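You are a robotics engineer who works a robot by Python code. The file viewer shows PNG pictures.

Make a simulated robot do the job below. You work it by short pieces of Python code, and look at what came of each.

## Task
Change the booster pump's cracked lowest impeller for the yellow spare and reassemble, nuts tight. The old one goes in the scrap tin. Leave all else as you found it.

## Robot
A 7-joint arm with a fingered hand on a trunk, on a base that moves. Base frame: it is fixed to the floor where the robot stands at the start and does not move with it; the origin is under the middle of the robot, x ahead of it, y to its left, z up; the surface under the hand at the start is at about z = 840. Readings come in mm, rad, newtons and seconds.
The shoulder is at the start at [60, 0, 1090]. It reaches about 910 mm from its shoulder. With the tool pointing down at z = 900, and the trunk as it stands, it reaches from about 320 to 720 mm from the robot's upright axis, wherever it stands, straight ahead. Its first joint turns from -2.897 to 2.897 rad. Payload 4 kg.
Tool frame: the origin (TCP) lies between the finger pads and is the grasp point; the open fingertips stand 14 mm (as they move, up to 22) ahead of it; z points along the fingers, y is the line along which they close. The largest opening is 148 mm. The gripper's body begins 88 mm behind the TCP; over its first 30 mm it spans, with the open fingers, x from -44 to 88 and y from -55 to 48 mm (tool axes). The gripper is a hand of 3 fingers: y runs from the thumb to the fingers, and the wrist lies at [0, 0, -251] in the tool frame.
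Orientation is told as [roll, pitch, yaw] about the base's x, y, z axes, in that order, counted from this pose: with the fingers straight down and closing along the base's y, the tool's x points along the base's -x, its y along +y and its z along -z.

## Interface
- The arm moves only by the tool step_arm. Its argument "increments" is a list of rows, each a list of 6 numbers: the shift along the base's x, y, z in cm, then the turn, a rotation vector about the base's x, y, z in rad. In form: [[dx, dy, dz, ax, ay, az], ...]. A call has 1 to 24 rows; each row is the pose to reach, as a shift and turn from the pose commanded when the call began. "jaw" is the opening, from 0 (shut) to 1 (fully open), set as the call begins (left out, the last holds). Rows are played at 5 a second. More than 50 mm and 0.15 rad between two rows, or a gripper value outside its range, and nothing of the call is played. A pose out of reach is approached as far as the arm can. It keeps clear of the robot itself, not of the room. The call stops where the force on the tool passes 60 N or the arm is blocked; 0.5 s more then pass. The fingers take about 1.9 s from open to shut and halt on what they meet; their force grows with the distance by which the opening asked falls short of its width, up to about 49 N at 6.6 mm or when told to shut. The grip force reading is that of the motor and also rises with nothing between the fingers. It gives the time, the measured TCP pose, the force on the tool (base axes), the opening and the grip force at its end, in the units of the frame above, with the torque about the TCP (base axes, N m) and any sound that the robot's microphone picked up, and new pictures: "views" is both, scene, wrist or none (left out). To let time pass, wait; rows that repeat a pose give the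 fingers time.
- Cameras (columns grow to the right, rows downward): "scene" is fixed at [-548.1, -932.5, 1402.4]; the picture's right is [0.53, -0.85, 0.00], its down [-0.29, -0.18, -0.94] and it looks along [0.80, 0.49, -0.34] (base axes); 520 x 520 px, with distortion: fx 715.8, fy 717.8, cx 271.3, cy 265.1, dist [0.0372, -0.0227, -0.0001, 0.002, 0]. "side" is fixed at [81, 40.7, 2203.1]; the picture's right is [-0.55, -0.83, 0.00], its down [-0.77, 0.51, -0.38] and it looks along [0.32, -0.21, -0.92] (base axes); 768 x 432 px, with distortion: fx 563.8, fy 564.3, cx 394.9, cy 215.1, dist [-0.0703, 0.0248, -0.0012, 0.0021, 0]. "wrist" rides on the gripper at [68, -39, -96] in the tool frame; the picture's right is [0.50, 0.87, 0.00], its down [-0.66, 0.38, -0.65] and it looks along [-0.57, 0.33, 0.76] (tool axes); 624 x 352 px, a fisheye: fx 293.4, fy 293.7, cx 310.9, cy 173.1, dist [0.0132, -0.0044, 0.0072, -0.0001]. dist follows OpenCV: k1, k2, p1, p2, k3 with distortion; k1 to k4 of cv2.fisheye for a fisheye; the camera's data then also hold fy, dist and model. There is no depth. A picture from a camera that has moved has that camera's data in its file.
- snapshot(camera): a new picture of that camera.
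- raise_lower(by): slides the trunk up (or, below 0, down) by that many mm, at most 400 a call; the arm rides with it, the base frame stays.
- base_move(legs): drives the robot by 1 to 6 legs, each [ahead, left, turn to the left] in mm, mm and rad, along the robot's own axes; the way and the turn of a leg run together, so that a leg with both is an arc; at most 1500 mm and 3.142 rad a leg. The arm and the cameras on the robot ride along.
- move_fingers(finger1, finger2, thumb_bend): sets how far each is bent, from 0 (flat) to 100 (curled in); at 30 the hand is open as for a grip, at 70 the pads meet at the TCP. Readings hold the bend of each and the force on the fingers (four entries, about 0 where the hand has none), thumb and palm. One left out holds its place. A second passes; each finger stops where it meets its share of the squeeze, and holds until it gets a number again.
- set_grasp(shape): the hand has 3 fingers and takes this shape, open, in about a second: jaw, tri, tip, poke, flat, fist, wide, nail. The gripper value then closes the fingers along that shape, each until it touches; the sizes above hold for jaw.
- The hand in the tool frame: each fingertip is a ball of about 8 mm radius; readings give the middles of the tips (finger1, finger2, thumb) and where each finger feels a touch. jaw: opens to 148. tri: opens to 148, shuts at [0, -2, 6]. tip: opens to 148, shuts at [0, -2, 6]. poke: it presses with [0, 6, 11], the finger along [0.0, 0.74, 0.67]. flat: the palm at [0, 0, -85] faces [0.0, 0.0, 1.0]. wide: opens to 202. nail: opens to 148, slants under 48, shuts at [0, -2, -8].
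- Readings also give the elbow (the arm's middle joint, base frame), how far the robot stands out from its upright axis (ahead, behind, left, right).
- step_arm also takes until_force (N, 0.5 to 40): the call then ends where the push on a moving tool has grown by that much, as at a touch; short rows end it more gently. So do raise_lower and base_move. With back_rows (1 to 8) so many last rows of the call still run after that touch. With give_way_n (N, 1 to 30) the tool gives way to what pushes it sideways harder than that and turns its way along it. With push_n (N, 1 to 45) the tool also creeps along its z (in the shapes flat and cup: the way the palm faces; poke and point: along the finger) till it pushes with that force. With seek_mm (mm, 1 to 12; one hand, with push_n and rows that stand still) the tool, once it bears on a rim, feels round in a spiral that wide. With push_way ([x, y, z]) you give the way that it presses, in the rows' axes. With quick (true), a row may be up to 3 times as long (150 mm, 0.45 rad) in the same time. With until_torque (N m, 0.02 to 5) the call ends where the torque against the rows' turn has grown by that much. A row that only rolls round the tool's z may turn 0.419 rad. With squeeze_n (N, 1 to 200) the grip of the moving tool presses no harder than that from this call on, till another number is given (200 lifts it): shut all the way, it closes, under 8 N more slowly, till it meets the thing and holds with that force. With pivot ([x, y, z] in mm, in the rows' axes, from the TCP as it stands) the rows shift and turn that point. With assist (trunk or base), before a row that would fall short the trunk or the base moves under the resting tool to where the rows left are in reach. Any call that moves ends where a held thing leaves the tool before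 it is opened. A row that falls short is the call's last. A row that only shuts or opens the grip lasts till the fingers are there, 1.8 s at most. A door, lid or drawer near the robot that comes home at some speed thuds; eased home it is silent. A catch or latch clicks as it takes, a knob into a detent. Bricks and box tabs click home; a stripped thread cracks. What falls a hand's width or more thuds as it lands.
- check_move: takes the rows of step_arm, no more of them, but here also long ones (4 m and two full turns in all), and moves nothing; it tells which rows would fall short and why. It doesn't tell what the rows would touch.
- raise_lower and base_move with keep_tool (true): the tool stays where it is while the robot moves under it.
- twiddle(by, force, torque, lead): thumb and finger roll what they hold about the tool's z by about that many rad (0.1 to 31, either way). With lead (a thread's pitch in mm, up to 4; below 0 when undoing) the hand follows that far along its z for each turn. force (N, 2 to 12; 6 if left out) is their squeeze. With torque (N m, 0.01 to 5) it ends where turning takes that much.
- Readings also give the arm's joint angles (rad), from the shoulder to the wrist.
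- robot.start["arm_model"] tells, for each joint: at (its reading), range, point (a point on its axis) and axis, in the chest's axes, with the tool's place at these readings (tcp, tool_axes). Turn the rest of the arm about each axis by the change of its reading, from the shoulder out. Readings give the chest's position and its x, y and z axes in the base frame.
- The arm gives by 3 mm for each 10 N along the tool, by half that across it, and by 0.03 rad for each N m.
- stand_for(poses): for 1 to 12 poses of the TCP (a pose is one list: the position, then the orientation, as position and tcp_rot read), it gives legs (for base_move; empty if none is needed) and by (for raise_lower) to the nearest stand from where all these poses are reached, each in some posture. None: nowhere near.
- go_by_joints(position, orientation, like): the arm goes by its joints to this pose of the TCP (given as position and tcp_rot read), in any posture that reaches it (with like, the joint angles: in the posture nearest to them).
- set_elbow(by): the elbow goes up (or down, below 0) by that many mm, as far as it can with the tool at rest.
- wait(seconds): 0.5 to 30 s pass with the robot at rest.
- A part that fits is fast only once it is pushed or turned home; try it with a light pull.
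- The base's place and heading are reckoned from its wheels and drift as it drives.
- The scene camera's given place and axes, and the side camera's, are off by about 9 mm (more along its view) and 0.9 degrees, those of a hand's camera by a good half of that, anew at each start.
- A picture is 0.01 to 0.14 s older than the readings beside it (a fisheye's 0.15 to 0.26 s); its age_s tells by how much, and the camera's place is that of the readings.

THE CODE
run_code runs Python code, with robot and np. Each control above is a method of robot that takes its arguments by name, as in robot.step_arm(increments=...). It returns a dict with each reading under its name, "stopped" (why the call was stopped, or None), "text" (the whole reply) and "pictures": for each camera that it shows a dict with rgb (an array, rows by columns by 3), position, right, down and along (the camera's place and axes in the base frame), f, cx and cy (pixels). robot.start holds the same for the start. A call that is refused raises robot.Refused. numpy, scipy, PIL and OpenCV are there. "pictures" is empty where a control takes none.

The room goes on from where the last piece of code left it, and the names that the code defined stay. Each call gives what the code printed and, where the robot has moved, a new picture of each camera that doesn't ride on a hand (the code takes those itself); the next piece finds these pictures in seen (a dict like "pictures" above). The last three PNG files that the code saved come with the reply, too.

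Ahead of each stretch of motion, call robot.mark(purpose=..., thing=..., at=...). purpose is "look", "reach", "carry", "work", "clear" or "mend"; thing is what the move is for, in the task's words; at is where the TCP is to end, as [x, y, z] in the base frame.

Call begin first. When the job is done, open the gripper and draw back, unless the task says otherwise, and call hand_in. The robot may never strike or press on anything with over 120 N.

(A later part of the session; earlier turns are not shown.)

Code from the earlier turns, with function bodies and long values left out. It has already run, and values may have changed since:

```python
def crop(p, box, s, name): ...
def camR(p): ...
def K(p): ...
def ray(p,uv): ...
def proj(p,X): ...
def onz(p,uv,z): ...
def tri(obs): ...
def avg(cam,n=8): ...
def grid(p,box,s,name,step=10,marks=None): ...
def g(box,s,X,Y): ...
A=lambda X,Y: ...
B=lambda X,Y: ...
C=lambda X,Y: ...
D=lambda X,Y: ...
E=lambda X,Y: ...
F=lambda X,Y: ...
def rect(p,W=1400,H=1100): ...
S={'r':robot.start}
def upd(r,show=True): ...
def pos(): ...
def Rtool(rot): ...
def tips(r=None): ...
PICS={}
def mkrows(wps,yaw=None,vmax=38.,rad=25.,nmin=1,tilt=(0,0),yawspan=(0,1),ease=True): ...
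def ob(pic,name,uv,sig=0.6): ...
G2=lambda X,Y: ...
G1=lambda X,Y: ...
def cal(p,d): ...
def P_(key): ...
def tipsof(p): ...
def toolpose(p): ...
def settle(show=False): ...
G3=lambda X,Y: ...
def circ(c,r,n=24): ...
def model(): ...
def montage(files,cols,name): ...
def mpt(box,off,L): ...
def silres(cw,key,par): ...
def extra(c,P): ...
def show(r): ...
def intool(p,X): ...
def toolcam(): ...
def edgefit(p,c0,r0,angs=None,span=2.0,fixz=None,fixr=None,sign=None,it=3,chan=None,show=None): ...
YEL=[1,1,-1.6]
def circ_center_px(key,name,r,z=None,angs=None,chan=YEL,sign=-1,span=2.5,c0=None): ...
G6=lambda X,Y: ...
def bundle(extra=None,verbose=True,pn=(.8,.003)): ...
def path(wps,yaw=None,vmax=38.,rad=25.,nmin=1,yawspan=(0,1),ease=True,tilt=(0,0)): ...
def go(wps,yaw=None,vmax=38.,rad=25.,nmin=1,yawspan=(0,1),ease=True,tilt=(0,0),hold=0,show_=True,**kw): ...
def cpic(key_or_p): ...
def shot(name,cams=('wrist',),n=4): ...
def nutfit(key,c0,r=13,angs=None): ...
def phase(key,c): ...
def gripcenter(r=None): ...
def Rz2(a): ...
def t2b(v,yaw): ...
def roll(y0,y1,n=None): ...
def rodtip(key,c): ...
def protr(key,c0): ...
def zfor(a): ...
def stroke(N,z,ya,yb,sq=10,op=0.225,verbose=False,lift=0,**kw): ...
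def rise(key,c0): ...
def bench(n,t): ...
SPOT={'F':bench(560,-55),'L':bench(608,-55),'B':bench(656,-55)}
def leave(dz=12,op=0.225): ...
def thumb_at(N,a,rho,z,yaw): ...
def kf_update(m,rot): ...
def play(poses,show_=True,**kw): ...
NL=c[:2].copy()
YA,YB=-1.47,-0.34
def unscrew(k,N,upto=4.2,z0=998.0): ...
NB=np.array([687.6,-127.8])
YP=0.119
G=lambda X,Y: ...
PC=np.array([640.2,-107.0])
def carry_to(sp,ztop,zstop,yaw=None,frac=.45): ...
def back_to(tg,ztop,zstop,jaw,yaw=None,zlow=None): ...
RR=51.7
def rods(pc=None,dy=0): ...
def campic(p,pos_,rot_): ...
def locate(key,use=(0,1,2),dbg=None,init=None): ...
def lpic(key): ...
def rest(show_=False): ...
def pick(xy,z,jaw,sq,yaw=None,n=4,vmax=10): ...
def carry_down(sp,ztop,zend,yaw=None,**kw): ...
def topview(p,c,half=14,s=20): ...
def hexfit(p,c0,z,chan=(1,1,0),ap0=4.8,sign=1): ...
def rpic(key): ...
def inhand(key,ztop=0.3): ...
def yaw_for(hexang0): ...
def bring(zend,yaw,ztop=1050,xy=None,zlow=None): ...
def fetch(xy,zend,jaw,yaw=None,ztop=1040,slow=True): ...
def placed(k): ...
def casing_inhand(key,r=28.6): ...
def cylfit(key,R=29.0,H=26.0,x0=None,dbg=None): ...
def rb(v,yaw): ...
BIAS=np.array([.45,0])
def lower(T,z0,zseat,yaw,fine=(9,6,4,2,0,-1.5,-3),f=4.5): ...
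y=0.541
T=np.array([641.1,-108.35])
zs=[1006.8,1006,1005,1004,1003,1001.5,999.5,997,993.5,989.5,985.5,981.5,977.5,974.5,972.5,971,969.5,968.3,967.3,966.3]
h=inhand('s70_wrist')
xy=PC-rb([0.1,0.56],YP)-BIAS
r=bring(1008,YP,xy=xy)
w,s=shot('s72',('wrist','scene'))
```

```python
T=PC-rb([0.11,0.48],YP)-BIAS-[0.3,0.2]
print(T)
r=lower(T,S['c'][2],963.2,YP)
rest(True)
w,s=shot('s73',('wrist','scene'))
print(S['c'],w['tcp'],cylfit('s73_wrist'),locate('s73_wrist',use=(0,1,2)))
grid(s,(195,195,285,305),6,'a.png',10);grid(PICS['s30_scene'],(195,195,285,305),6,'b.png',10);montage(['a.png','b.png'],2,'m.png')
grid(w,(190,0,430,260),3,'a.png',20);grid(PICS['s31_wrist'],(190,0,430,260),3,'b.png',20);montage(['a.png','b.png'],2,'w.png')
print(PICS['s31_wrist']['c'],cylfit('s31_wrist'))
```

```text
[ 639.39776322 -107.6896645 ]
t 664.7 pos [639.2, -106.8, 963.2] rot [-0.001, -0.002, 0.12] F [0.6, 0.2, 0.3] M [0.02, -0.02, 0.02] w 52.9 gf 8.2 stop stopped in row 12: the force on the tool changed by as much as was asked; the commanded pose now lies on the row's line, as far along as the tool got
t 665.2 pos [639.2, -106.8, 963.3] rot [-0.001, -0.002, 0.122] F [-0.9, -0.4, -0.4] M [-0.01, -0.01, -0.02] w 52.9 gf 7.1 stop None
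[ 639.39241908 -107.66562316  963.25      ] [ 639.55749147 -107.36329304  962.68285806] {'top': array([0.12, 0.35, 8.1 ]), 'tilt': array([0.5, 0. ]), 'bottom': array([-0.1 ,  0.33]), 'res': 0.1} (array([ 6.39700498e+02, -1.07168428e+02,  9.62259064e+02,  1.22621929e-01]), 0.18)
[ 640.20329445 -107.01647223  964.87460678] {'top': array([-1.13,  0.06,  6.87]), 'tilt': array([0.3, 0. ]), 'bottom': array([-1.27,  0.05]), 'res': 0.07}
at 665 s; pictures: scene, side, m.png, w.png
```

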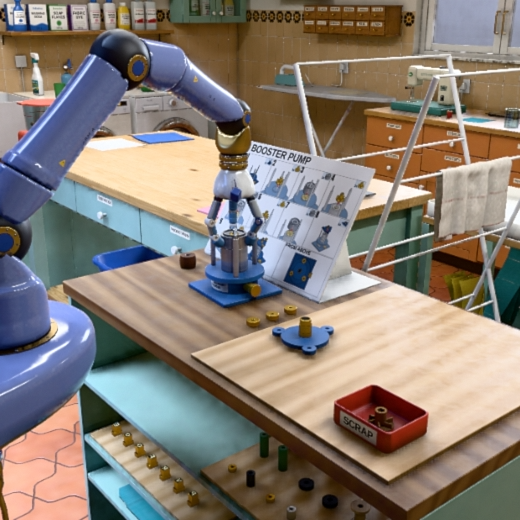

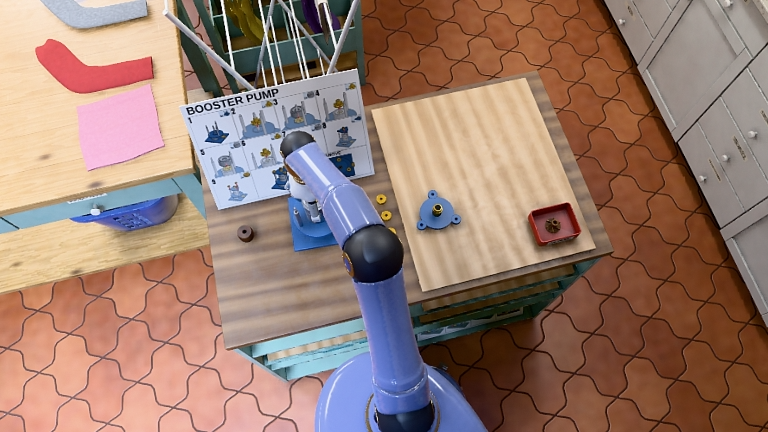

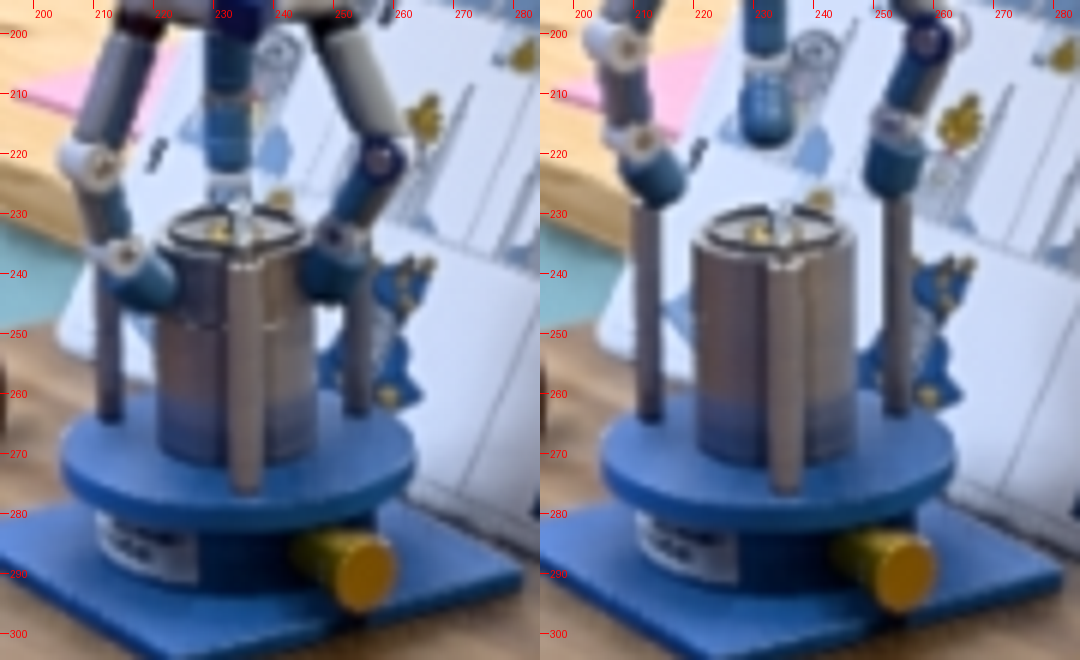

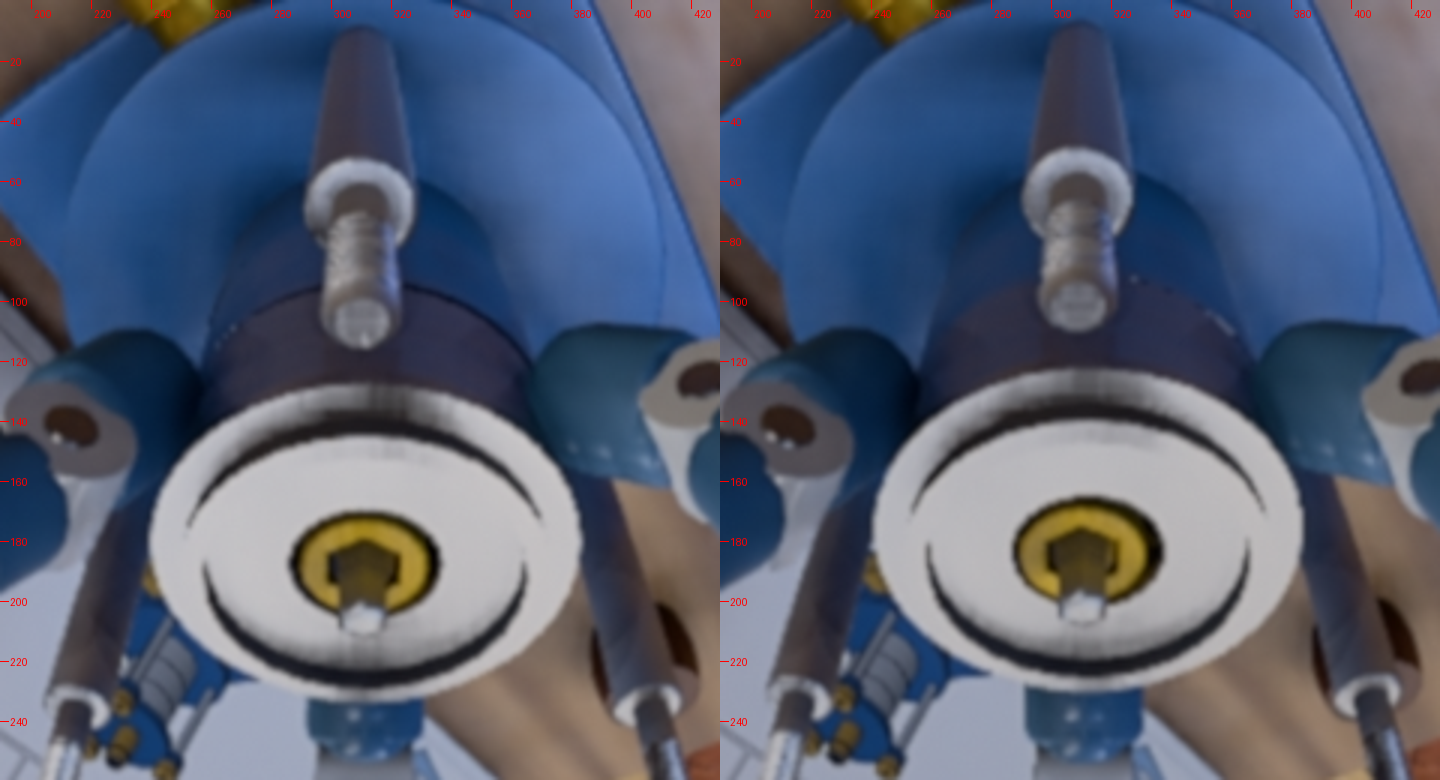

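```python
xy=np.array([486,-365.5])
robot.mark(purpose='reach',thing='pump head',at=[*xy,881])
r=fetch(xy,915,0.49)
rest(True)
w,s=shot('s74',('wrist','scene'))
w['m']=(0.6*w['c']+w['tcp']+np.array(S['r']['position']))/2.6
grid(w,(170,0,460,260),3.5,'w.png',10)
grid(s,(195,195,345,365),5,'a.png',10)
for k in ('s27','s28','s29'): print(k,PICS[k+'_wrist']['c'],PICS[k+'_wrist']['crot'])
grid(PICS['s28_wrist'],(170,0,460,260),3.5,'b.png',10)
```

```text
t 670.0 pos [485.7, -364.6, 913.1] rot [-0.001, 0.0, 0.12] F [0.7, 0.5, -0.3] M [-0.06, 0.02, 0.01] w 72.0 gf 0.1 stop None
t 670.5 pos [485.6, -364.4, 913.3] rot [-0.001, 0.0, 0.12] F [0.0, 0.7, 0.1] M [0.01, -0.01, 0.01] w 72.0 gf 0.1 stop None
s27 [ 639.39359853 -108.39039779 1003.0340225 ] [1.08052533e-04 1.35065666e-04 1.18891947e-01]
s28 [ 639.39362821 -108.38725641 1047.733286  ] [1.07579243e-04 1.34474054e-04 1.18892421e-01]
s29 [ 486.         -367.          881.23076923] [0.    0.    0.119]
at 670 s; pictures: scene, side, w.png, a.png, b.png
```

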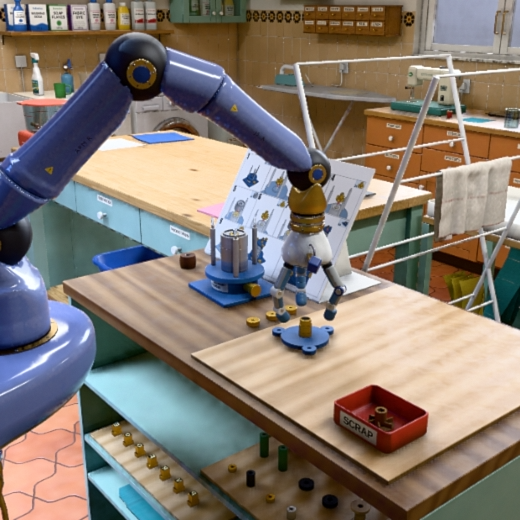

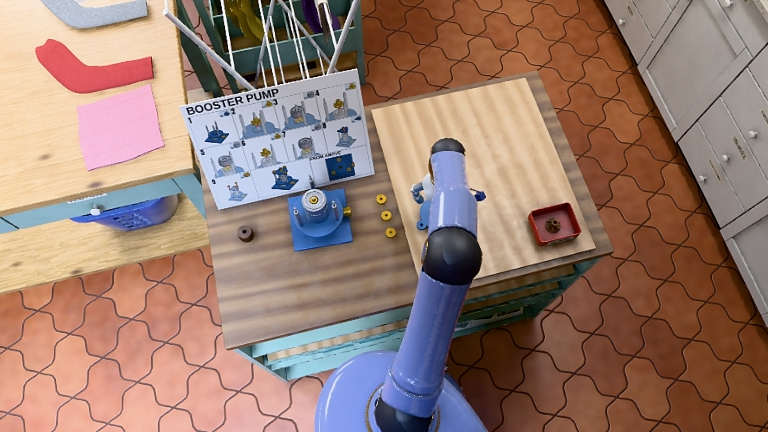

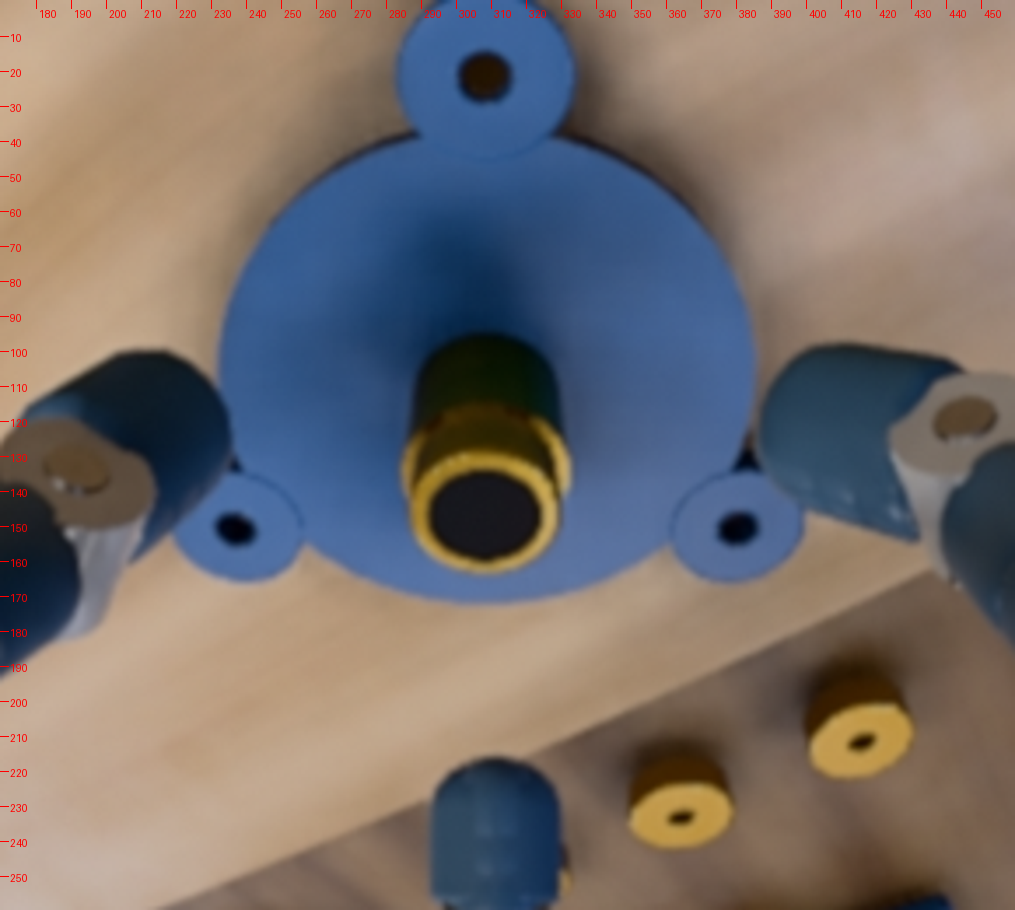

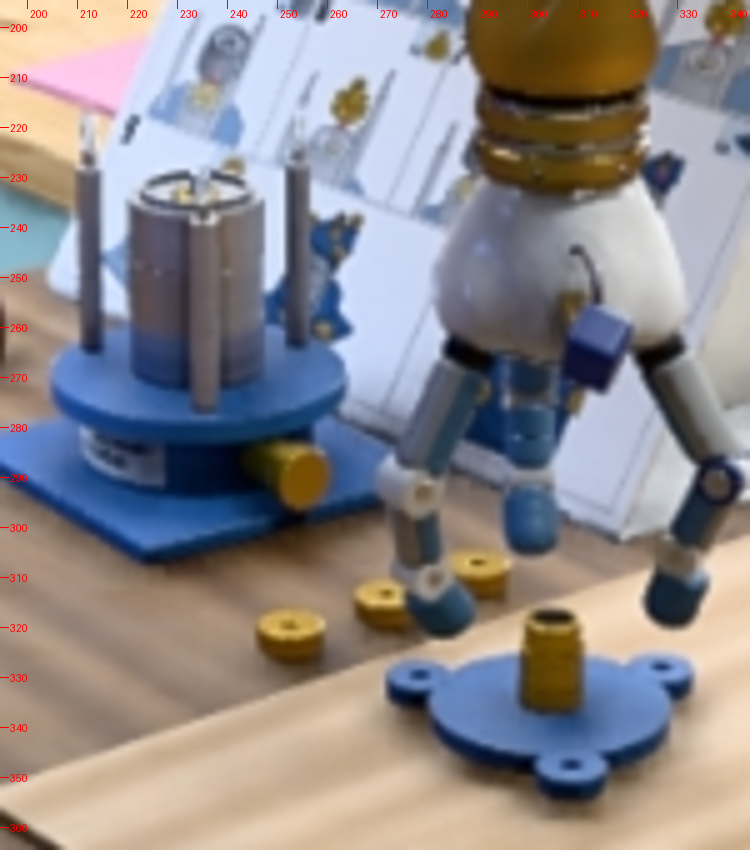

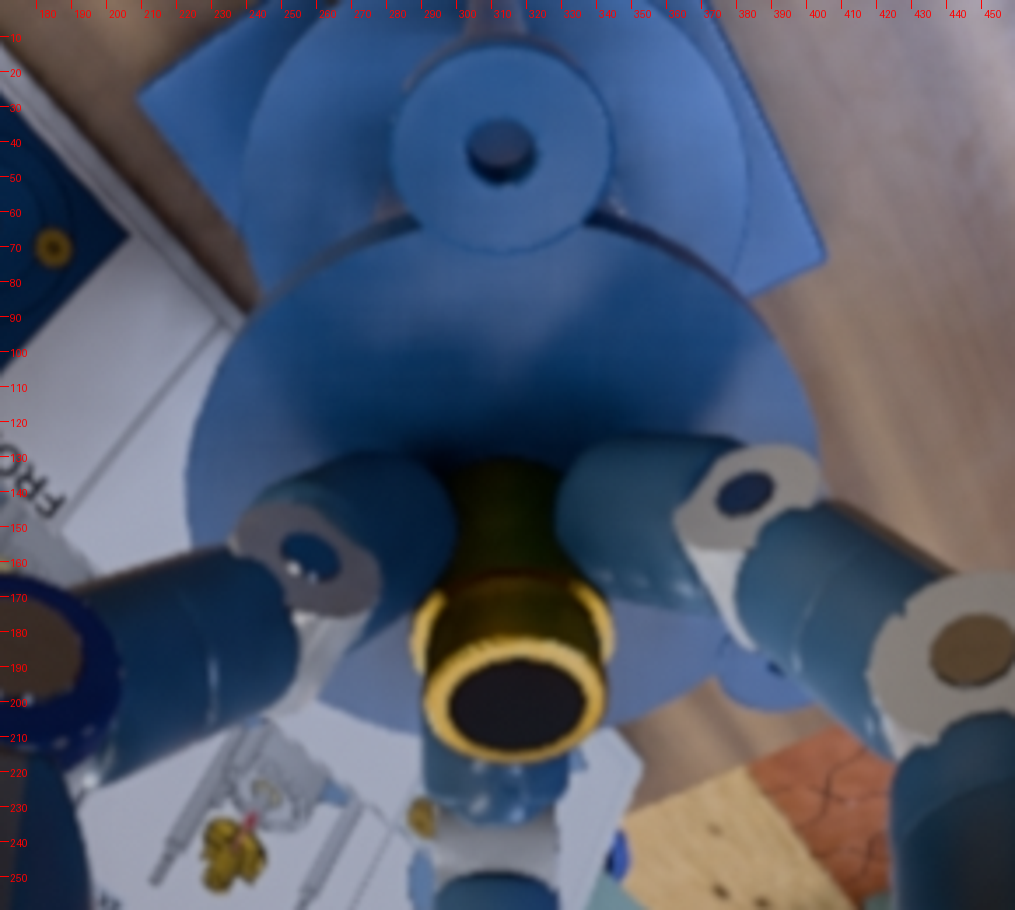

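```python
p=rpic('s74_wrist')
H=[]
for uv in ((308.3,21.5),(237,150.5),(380,150)):
    X=onz(p,np.array([uv]),860)[0]
    c,rr,e,U=edgefit(p,X,4.0,fixz=860,span=1.5,chan=[0,.3,1],sign=1);print(np.round(c,2),round(rr,2),round(e,2));H.append(c[:2])
H=np.array(H);cen=H.mean(0);print(cen,np.linalg.norm(H-cen,axis=1),np.degrees(np.arctan2(*(H-cen).T[::-1])))
X=onz(p,np.array([(308,146.5)]),894)[0]
c,rr,e,U=edgefit(p,X,8.2,fixz=894,span=1.2,chan=[1,1,0],sign=1);print(np.round(c,2),round(rr,2),round(e,2))
print(S['c'],w['m'],S['crot'],w['rot'])
for uv in ((415.5,211.5),(364.5,233)):
    X=onz(p,np.array([uv]),854)[0];print(np.round(X,1),np.round(edgefit(p,X,12.8,fixz=854,span=1.5,chan=YEL,sign=-1)[0],1))
```

```text
[ 445.21 -396.77  860.  ] 3.68 0.1
[ 535.26 -385.91  860.  ] 3.39 0.12
[ 480.76 -313.21  860.  ] 3.48 0.2
[ 487.07718526 -365.29782928] [52.38122474 52.40896162 52.46814779] [-143.0646262   -23.15688703   96.9154622 ]
[ 486.79 -365.65  894.  ] 7.69 0.08
[ 485.98148778 -365.44710794  914.09919073] [ 486.29829404 -364.56870287  913.976528  ] [-4.46739182e-05  0.00000000e+00  1.19044674e-01] [-0.0013666   0.00154998  0.12077074]
[ 507.8 -240.4  854. ] [ 507.8 -240.3  854. ]
[ 552.6 -256.4  854. ] [ 552.3 -256.8  854. ]
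at 670 s; pictures: none, as the robot has not moved
```

```python
xy=np.array([486.3,-366.8])
r=pick(xy,881.0,0.235,12,YP,n=4,vmax=10)
w=shot('s75')
def headfit(key,dbg=None,zear=-21.0,zport=13.0):
    """held head in hand axes for yaw 0: near ear hole, port top, disc"""
    P=PICS[key];p=campic(P,[0,0,0],[0,0,0])
    a=np.radians(-142.7)-YP
    e0=np.array([RR*np.cos(a),RR*np.sin(a)+1,zear])
    ear=edgefit(p,e0,12.0,fixz=zear,span=3,angs=np.arange(110,312,5)) 
    hole=edgefit(p,ear[0],3.6,fixz=zear,span=1.2,chan=[0,.3,1],sign=1)
    port=edgefit(p,[0,1,zport],7.7,fixz=zport,span=2.2,chan=[1,1,0],sign=1)
    disc=edgefit(p,[0,1,zear-1],43,fixz=zear-1,span=3,angs=np.r_[np.arange(135,190,3),np.arange(232,287,3)])
    if dbg: grid(P,(200,0,430,230),4,dbg,10,marks=np.vstack([ear[3],hole[3],port[3],disc[3]]))
    return {k:(np.round(v[0][:2],2),round(v[1],2),round(v[2],2)) for k,v in dict(ear=ear,hole=hole,port=port,disc=disc).items()}
for k in ('s27','s28','s29'): print(k,headfit(k+'_wrist'))
print(headfit('s75_wrist','w.png'))
```

```text
t 672.0 pos [487.9, -368.7, 880.4] rot [-0.001, 0.0, 0.12] F [-0.4, -0.6, -1.2] M [0.0, -0.01, 0.02] w 35.4 gf 0.1 stop None
t 673.7 pos [488.0, -368.4, 880.2] rot [0.001, 0.0, 0.12] F [-0.9, 0.7, 0.1] M [0.01, 0.04, 0.0] w 18.1 gf 8.2 stop None
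[8.3, 7.8, 0.1, 0.0, 7.0, 0.0] [1.2 1.5] 16.7
s27 {'ear': (array([-44.15, -23.92]), np.float64(11.99), 0.05), 'hole': (array([-43.12, -24.1 ]), np.float64(4.68), 0.08), 'port': (array([1.04, 2.73]), np.float64(7.77), 0.05), 'disc': (array([1.94, 3.35]), np.float64(44.97), 0.08)}
s28 {'ear': (array([-43.71, -24.25]), np.float64(12.09), 0.07), 'hole': (array([-43.72, -24.28]), np.float64(3.92), 0.08), 'port': (array([0.89, 3.44]), np.float64(7.74), 0.11), 'disc': (array([-1.44,  1.08]), np.float64(43.05), 0.16)}
s29 {'ear': (array([-43.66, -23.89]), np.float64(12.49), 0.05), 'hole': (array([-43.82, -23.9 ]), np.float64(3.77), 0.07), 'port': (array([1.17, 2.46]), np.float64(7.76), 0.04), 'disc': (array([1.77, 2.7 ]), np.float64(44.61), 0.06)}
{'ear': (array([-45.08, -23.71]), np.float64(12.58), 0.07), 'hole': (array([-45.26, -23.74]), np.float64(3.81), 0.07), 'port': (array([0.13, 2.87]), np.float64(7.79), 0.06), 'disc': (array([0.56, 3.25]), np.float64(44.91), 0.07)}
at 674 s; pictures: scene, side, w.png
```

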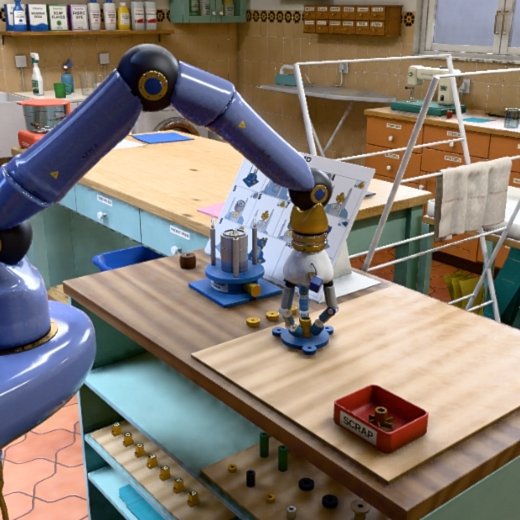

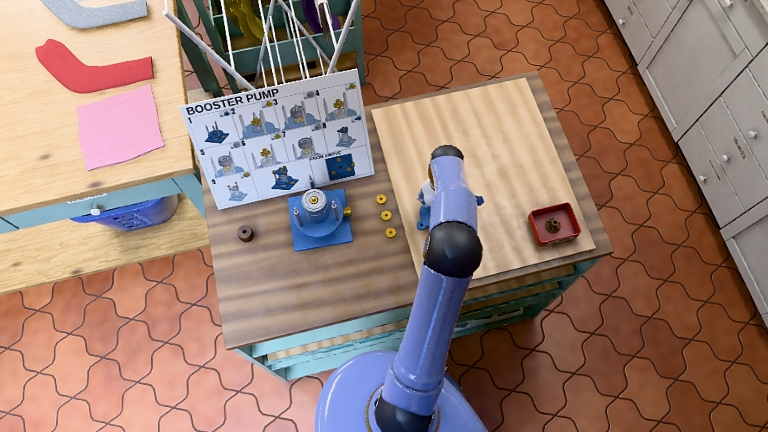

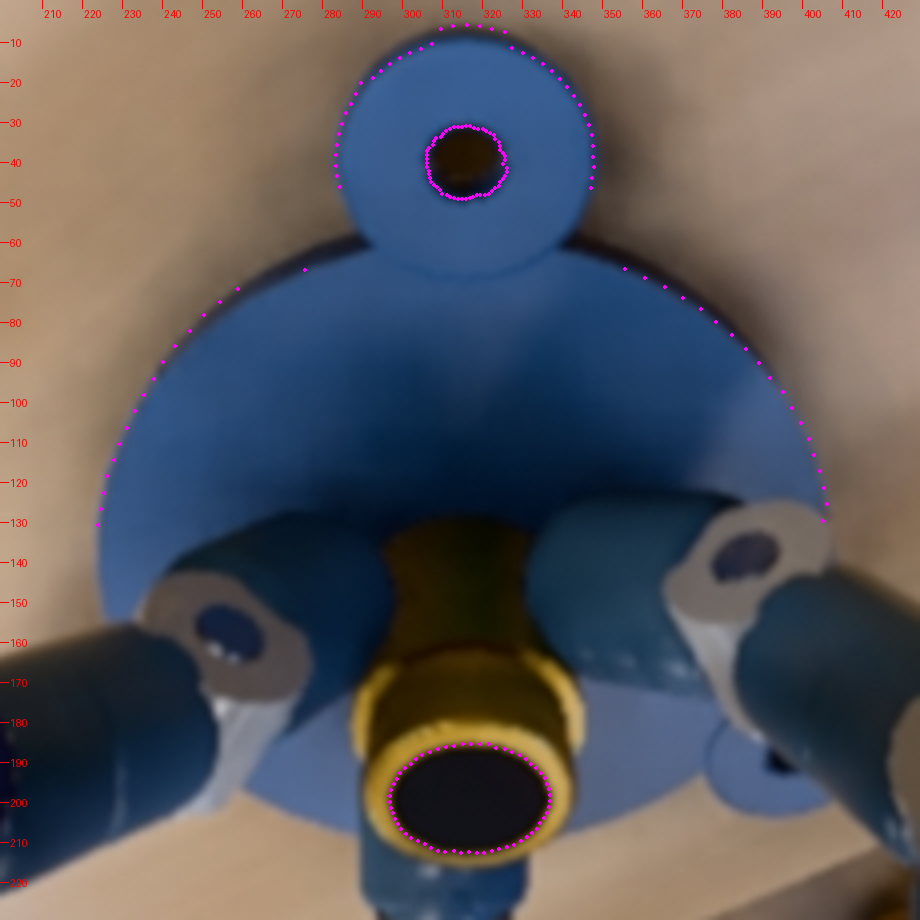

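```python
xy=np.array([639.39,-108.39])+rb([1.0,-0.15],YP)+[-0.3,-0.3]
print(xy)
robot.mark(purpose='carry',thing='pump head',at=[*xy,1003])
c=S['c'].copy();d=c[:2]-xy;L=np.linalg.norm(d)
q=path([[*c[:2],c[2]+85],[*(xy+d*150/L),1056],[*xy,1056],[*xy,1037]],yaw=YP,rad=[40,45,16],vmax=30)
r=play(q+[(*xy,z,YP) for z in (1034.5,1032.5,1031)])
rest(True)
w,s=shot('s76',('wrist','scene'))
print(S['c'],w['tcp'],headfit('s76_wrist'))
grid(w,(200,0,430,230),4,'w.png',10)
grid(w,(285,10,345,70),12,'a.png',5)
grid(s,(195,185,285,305),7,'b.png',10)
```

```text
[ 640.10073575 -108.72021984]
t 677.7 pos [640.2, -109.1, 1029.6] rot [-0.001, -0.002, 0.12] F [0.6, -0.7, -1.1] M [-0.02, -0.01, 0.02] w 17.6 gf 12.2 stop None
t 678.2 pos [640.4, -109.1, 1029.6] rot [-0.001, 0.0, 0.122] F [-0.3, -0.6, -1.9] M [-0.01, 0.01, -0.01] w 17.6 gf 12.1 stop None
[ 640.11118878 -108.74014239 1030.6468235 ] [ 640.69142251 -109.20721094 1030.9008573 ] {'ear': (array([-44.59, -24.53]), np.float64(12.12), 0.08), 'hole': (array([-44.53, -24.48]), np.float64(3.84), 0.12), 'port': (array([-0.19,  3.59]), np.float64(7.79), 0.09), 'disc': (array([-2.34,  1.3 ]), np.float64(43.18), 0.13)}
at 678 s; pictures: scene, side, w.png, a.png, b.png
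```

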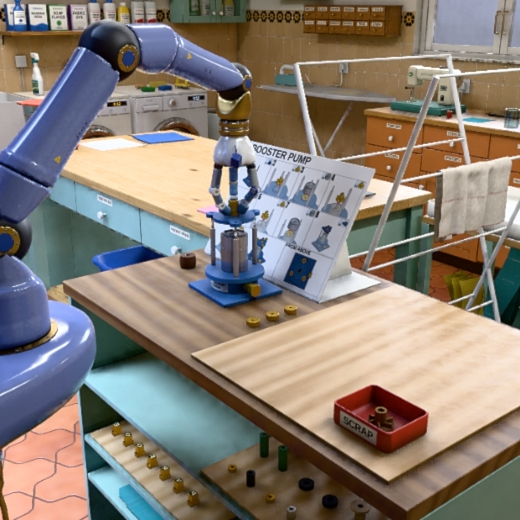

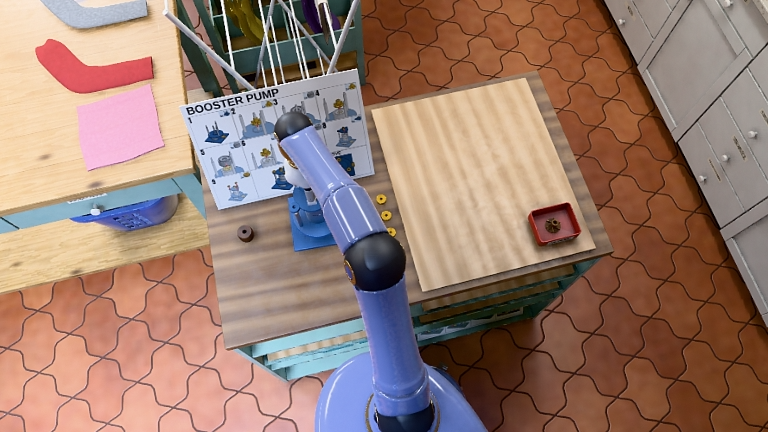

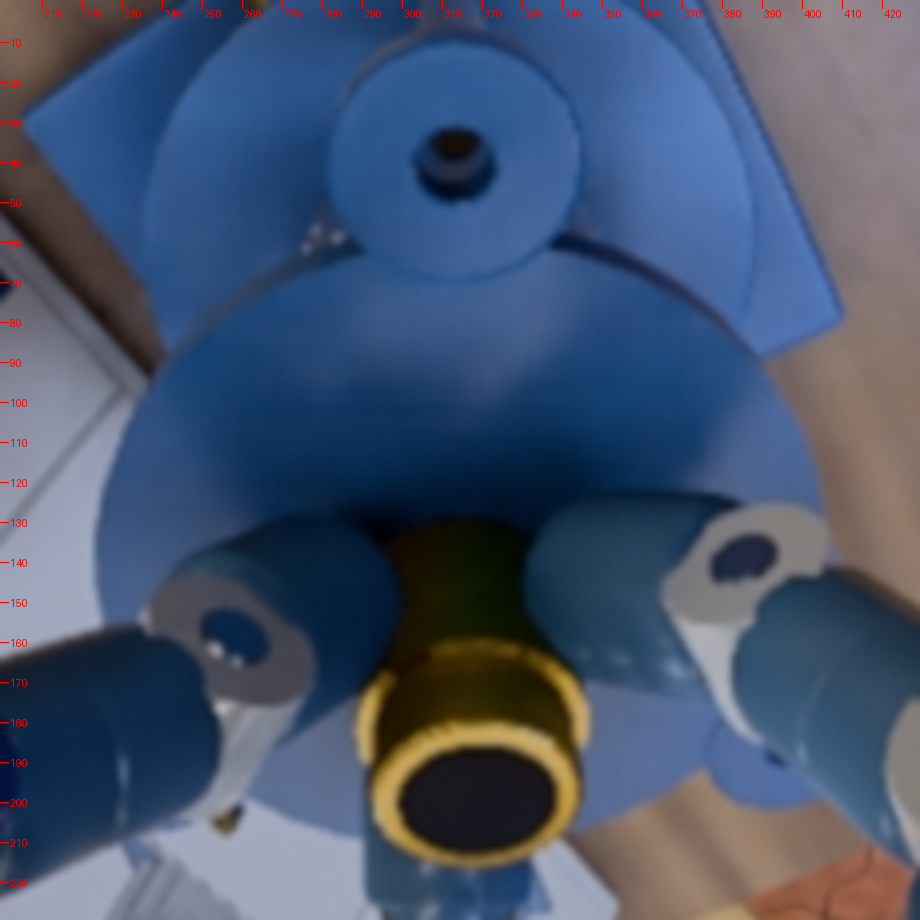

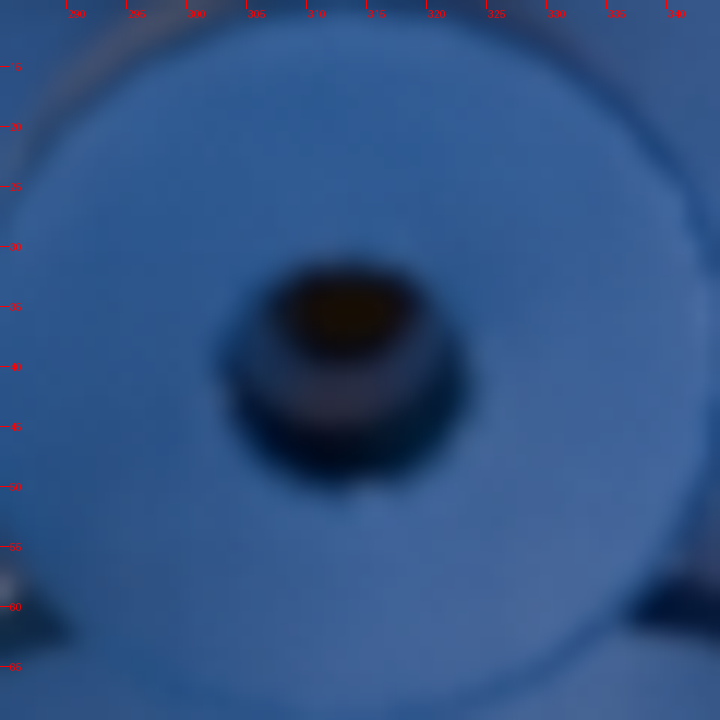

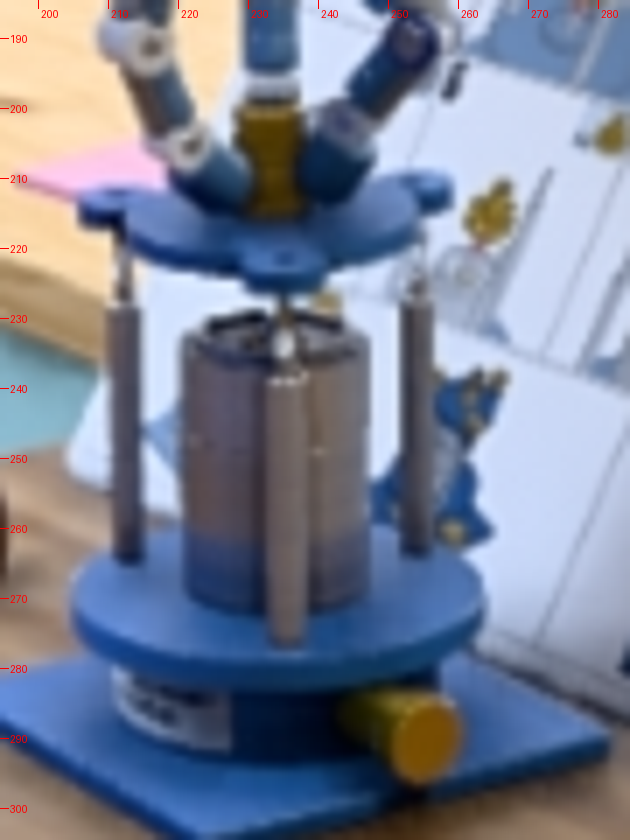

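```python
def ppic(key):
    P=PICS[key];return campic(P,P['loc'][:3],[*P['tilt'],P['loc'][3]])
# flange of the pump from located pictures
FL=[]
for k in ('s64','s72','s68','s69'):
    p=ppic(k+'_wrist');a0=np.degrees(PICS[k+'_wrist']['loc'][3])+210
    angs=a0+np.r_[np.arange(-100,-45,3),np.arange(45,100,3)]
    c,rr,e,U=edgefit(p,[*PC,893],64,fixz=893,span=5,angs=angs,it=4);print(k,np.round(c,2),round(rr,2),round(e,2));FL.append([*c[:2],rr])
w=PICS['s76_wrist'];w['m']=(0.6*w['c']+w['tcp']+np.array(S['r']['position']))/2.6
p=rpic('s76_wrist');angs=np.degrees(YP)+210+np.r_[np.arange(-100,-45,3),np.arange(45,100,3)]
c,rr,e,U=edgefit(p,[*PC,893],64,fixz=893,span=5,angs=angs,it=4);print('now',np.round(c,2),round(rr,2),round(e,2),w['m'])
t=edgefit(p,onz(p,np.array([[313.3,34.3]]),998)[0],2.5,fixz=998,fixr=2.5,span=.9,angs=np.arange(-40,110,8),chan=[0,.5,1],sign=1)
print('tip',np.round(t[0],2),t[2],'rod',rods()[0])
hf=headfit('s76_wrist')
for k,v in hf.items(): print(k,np.round(w['m'][:2]+rb(v[0],(w['crot'][2]+w['rot'][2])/2),2))
grid(w,(200,0,430,230),4,'w.png',10,marks=np.vstack([U,t[3]]))
```

```text
s64 [ 639.73 -107.49  893.  ] 62.52 0.07
s72 [ 639.84 -107.62  893.  ] 62.54 0.14
s68 [ 640.21 -106.68  893.  ] 62.9 0.17
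s69 [ 640.13 -106.73  893.  ] 62.98 0.17
now [ 639.9  -107.91  893.  ] 62.94 0.07 [ 640.44543684 -109.05819092 1030.34190439]
tip [ 599.06 -138.81  998.  ] 0.10697684379005246 rod [ 599.07402104 -138.32960029]
ear [ 599.09 -138.71]
hole [ 599.14 -138.66]
port [ 639.83 -105.52]
disc [ 637.97 -108.05]
at 678 s; pictures: w.png
```

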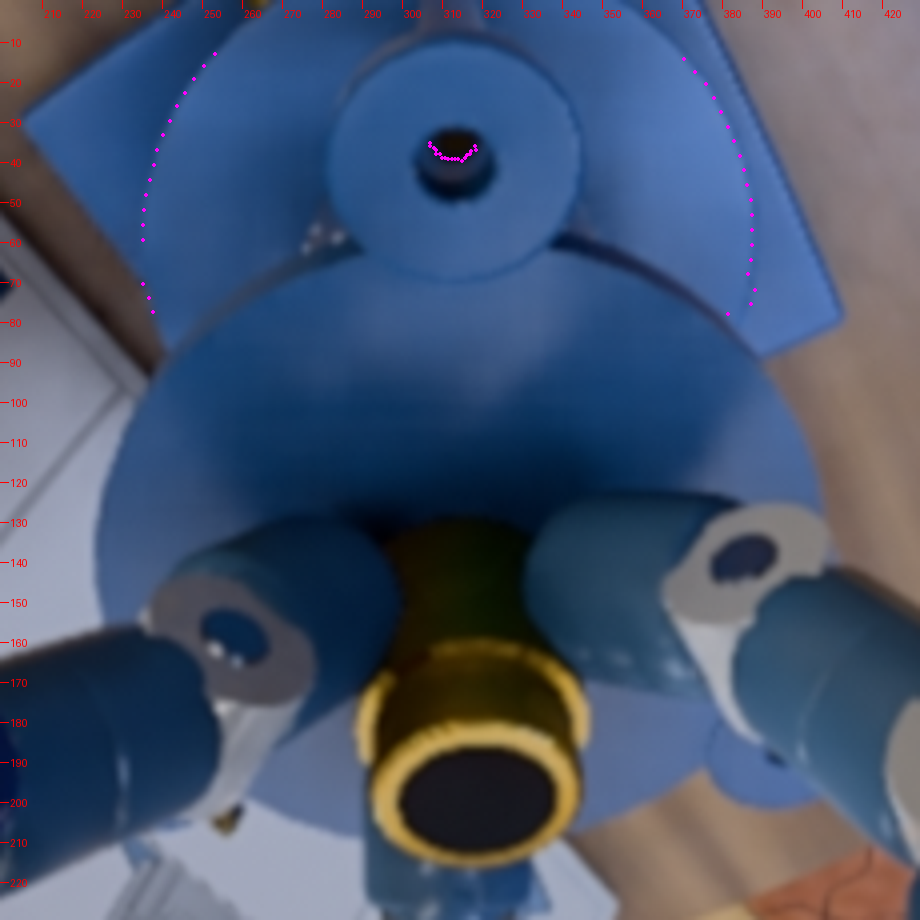

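```python
T=S['c'][:2]+[0.45,-0.45];y=YP-0.014
zs=[1029.8,1028.8,1027.8,1026.8,1025.8,1024.5,1023,1021,1018.5,1015.5,1012.5,1009.5,1007.5,1006,1004.5,1003,1001.7,1000.5,999.5]
r=play([(*T,z,y) for z in zs],until_force=6)
rest(True)
w,s=shot('s77',('wrist','scene'))
print(S['c'],w['tcp'],headfit('s77_wrist'))
grid(w,(200,0,430,230),3,'a.png',20);grid(PICS['s27_wrist'],(200,0,430,230),3,'b.png',20);montage(['a.png','b.png'],2,'w.png')
grid(s,(195,185,285,305),6,'a.png',10);grid(PICS['s27_scene'],(195,185,285,305),6,'b.png',10);montage(['a.png','b.png'],2,'m.png')
```

```text
t 682.3 pos [639.2, -109.6, 1001.7] rot [-0.002, 0.0, 0.103] F [1.9, 0.9, 2.1] M [0.04, 0.02, -0.01] w 17.9 gf 12.1 stop None
t 682.8 pos [639.2, -109.6, 1001.7] rot [0.0, 0.0, 0.103] F [2.9, 1.0, 2.7] M [0.07, -0.02, 0.03] w 17.9 gf 11.8 stop None
[ 640.56118878 -109.19014239  999.5       ] [ 639.95207152 -109.37271276 1002.81813078] {'ear': (array([-44.29, -23.68]), np.float64(12.06), 0.06), 'hole': (array([-44.3 , -23.58]), np.float64(3.77), 0.14), 'port': (array([1.19, 3.7 ]), np.float64(7.81), 0.05), 'disc': (array([1.72, 4.35]), np.float64(45.27), 0.08)}
at 683 s; pictures: scene, side, w.png, m.png
```

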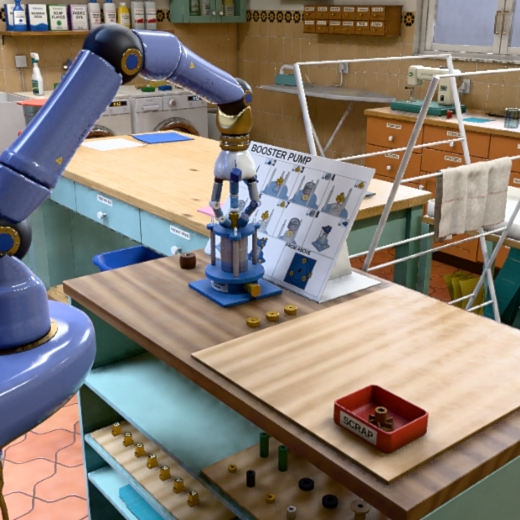

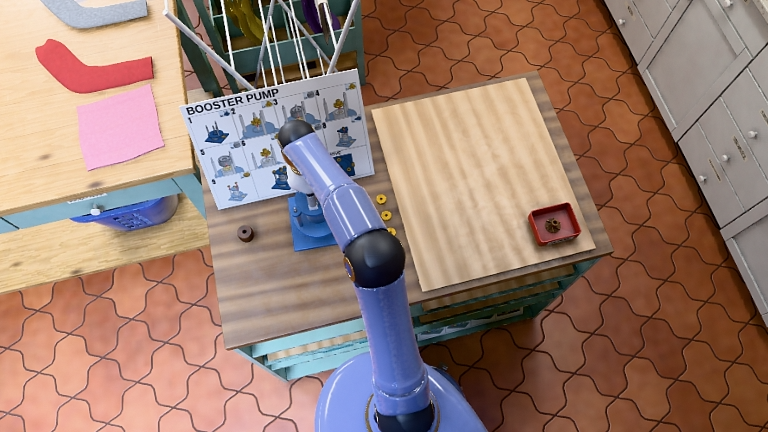

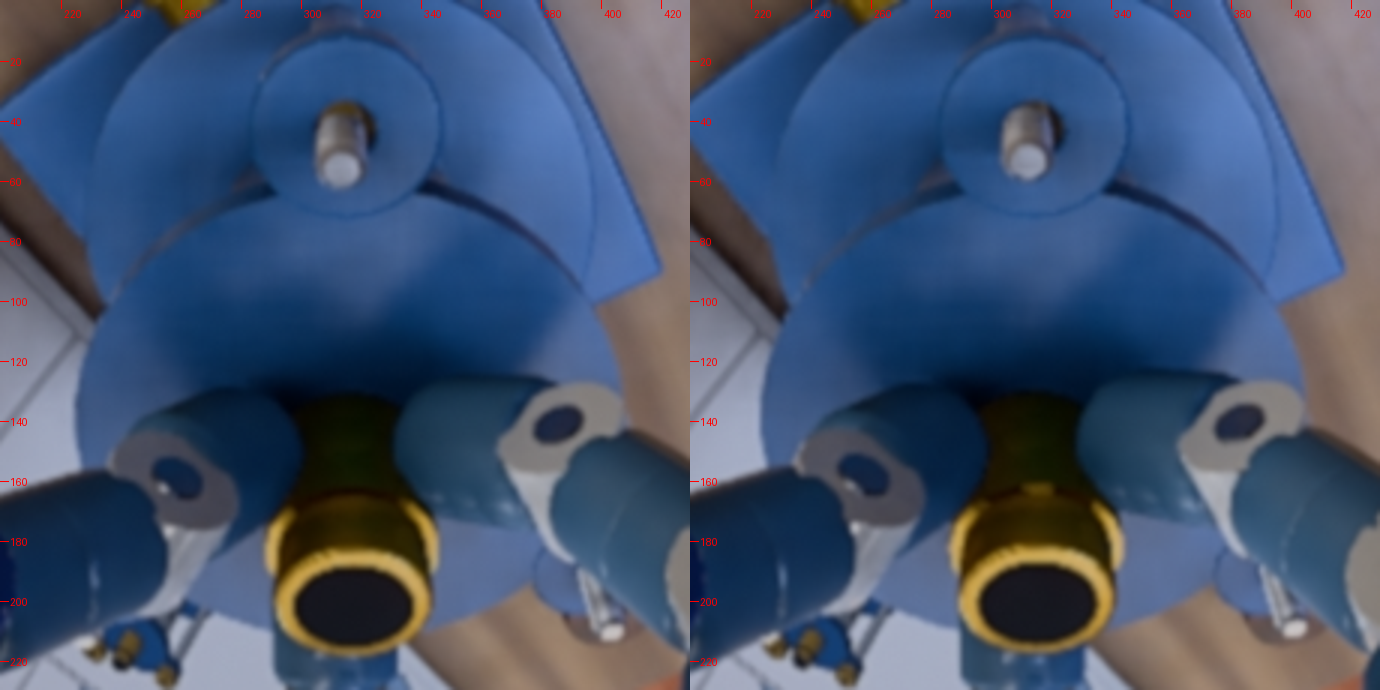

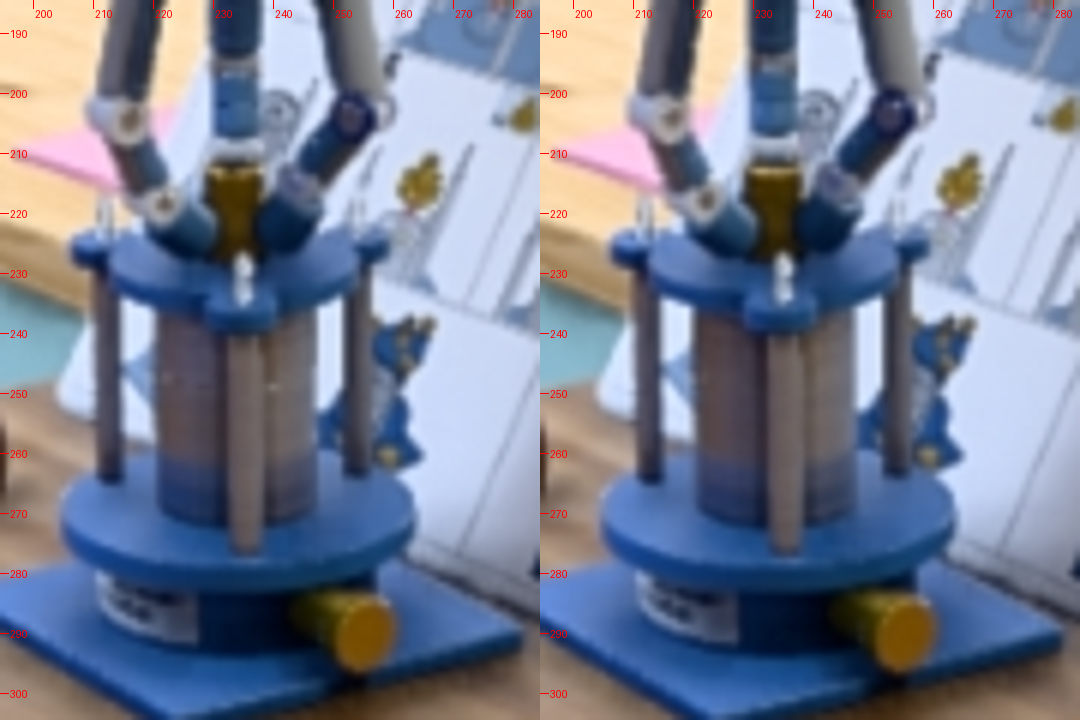

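```python
p=rpic('s74_wrist')
E=onz(p,np.array([[456,163.5],[380,193],[290,228],[220,255]]),846)[:,:2];print(E)
d=E[-1]-E[0];d/=np.linalg.norm(d);n=np.array([-d[1],d[0]])
for k in 'FLB': print(k,SPOT[k],(np.array(SPOT[k][:2])-E[0])@n)
print(np.degrees(np.arctan2(*n[::-1])))
print(NL,NB,rods(),YA,YB)
for k in ('s18','s20','s21','s22','s23','s24','s25','s26'):
    P=PICS[k+'_wrist'];print(k,np.round(P['c'],1),np.round(P['crot'][2],2),np.round(P['tips'],1).tolist())
```

```text
[[ 457.2899788  -246.62615922]
 [ 515.47242306 -274.01874892]
 [ 592.89377406 -306.56969558]
 [ 675.22401201 -338.14332511]]
F [ 508.985 -240.53 ] 25.63586800075311
L [ 554.201 -256.706] 28.228159884033122
B [ 599.417 -272.882] 30.820451767313134
67.22097520296795
[633.9956482 -56.0956872] [ 687.6 -127.8] [[ 599.07402104 -138.32960029]
 [ 633.63075974  -55.71905732]
 [ 687.89521922 -126.95134239]] -1.47 -0.34
s18 [ 623.7  -28.7 1008.8] -0.28 [[21.3, 13.2, 6.3], [-21.1, 12.4, 6.1], [-0.4, -30.3, 7.8]]
s20 [634.  -56.1 998.3] -0.34 [[16.1, 7.7, 5.4], [-15.9, 9.0, 4.6], [0.4, -16.9, 5.2]]
s21 [ 634.   -56.1 1018.8] -0.34 [[16.3, 9.4, 5.5], [-16.2, 8.1, 6.4], [-0.4, -18.4, 6.1]]
s22 [ 554.2 -256.7  855.5] -0.85 [[16.3, 9.4, 5.5], [-14.9, 7.7, 5.7], [-0.4, -18.4, 6.1]]
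s23 [ 688.3 -127.5 1015. ] -1.45 [[20.9, 13.2, 5.6], [-21.6, 12.0, 6.1], [0.1, -24.7, 5.6]]
s24 [ 687.6 -127.8  998.5] -0.34 [[16.1, 9.1, 5.3], [-14.8, 9.3, 5.8], [-0.3, -18.1, 6.0]]
s25 [ 687.5 -127.8 1018.6] -0.34 [[15.9, 8.8, 6.2], [-15.8, 10.5, 6.3], [0.0, -15.9, 5.7]]
s26 [ 640.1 -107.3 1036.2] 0.12 [[21.3, 12.1, 5.6], [-22.4, 13.0, 6.3], [0.2, -25.2, 5.9]]
at 683 s; pictures: none, as the robot has not moved
```

```python
xy=np.array([508.2,-240.5]);y=0.5
robot.mark(purpose='reach',thing='nut',at=[*xy,856.3])
S['c'][2]=S['c'][2]  # commanded pose as tracked
r=fetch(xy,876,0.235,y,ztop=1052)
rest(True)
w,s=shot('s78',('wrist','scene'))
w['m']=(0.6*w['c']+w['tcp']+np.array(S['r']['position']))/2.6
p=rpic('s78_wrist');c,rr,e,U=edgefit(p,[*xy,854],12.8,fixz=854,span=3,chan=YEL,sign=-1);print(np.round(c,2),rr,e,w['m'],S['c'])
grid(w,(200,40,430,260),4,'w.png',10,marks=U)
grid(s,(195,185,315,345),5,'a.png',10)
```

```text
t 687.3 pos [507.9, -241.5, 877.1] rot [-0.001, 0.0, 0.502] F [-0.4, 0.6, 0.0] M [-0.02, 0.01, -0.01] w 34.7 gf 0.0 stop None
t 687.8 pos [507.9, -241.5, 877.4] rot [-0.001, 0.0, 0.502] F [0.0, 0.8, 0.4] M [0.02, 0.01, 0.0] w 34.7 gf 0.1 stop None
[ 507.69 -239.27  854.  ] 12.530477663721259 0.10499470540677791 [ 507.71110303 -241.29894499  876.92854049] [ 508.18407527 -240.55308242  876.2546732 ]
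at 688 s; pictures: scene, side, w.png, a.png
```

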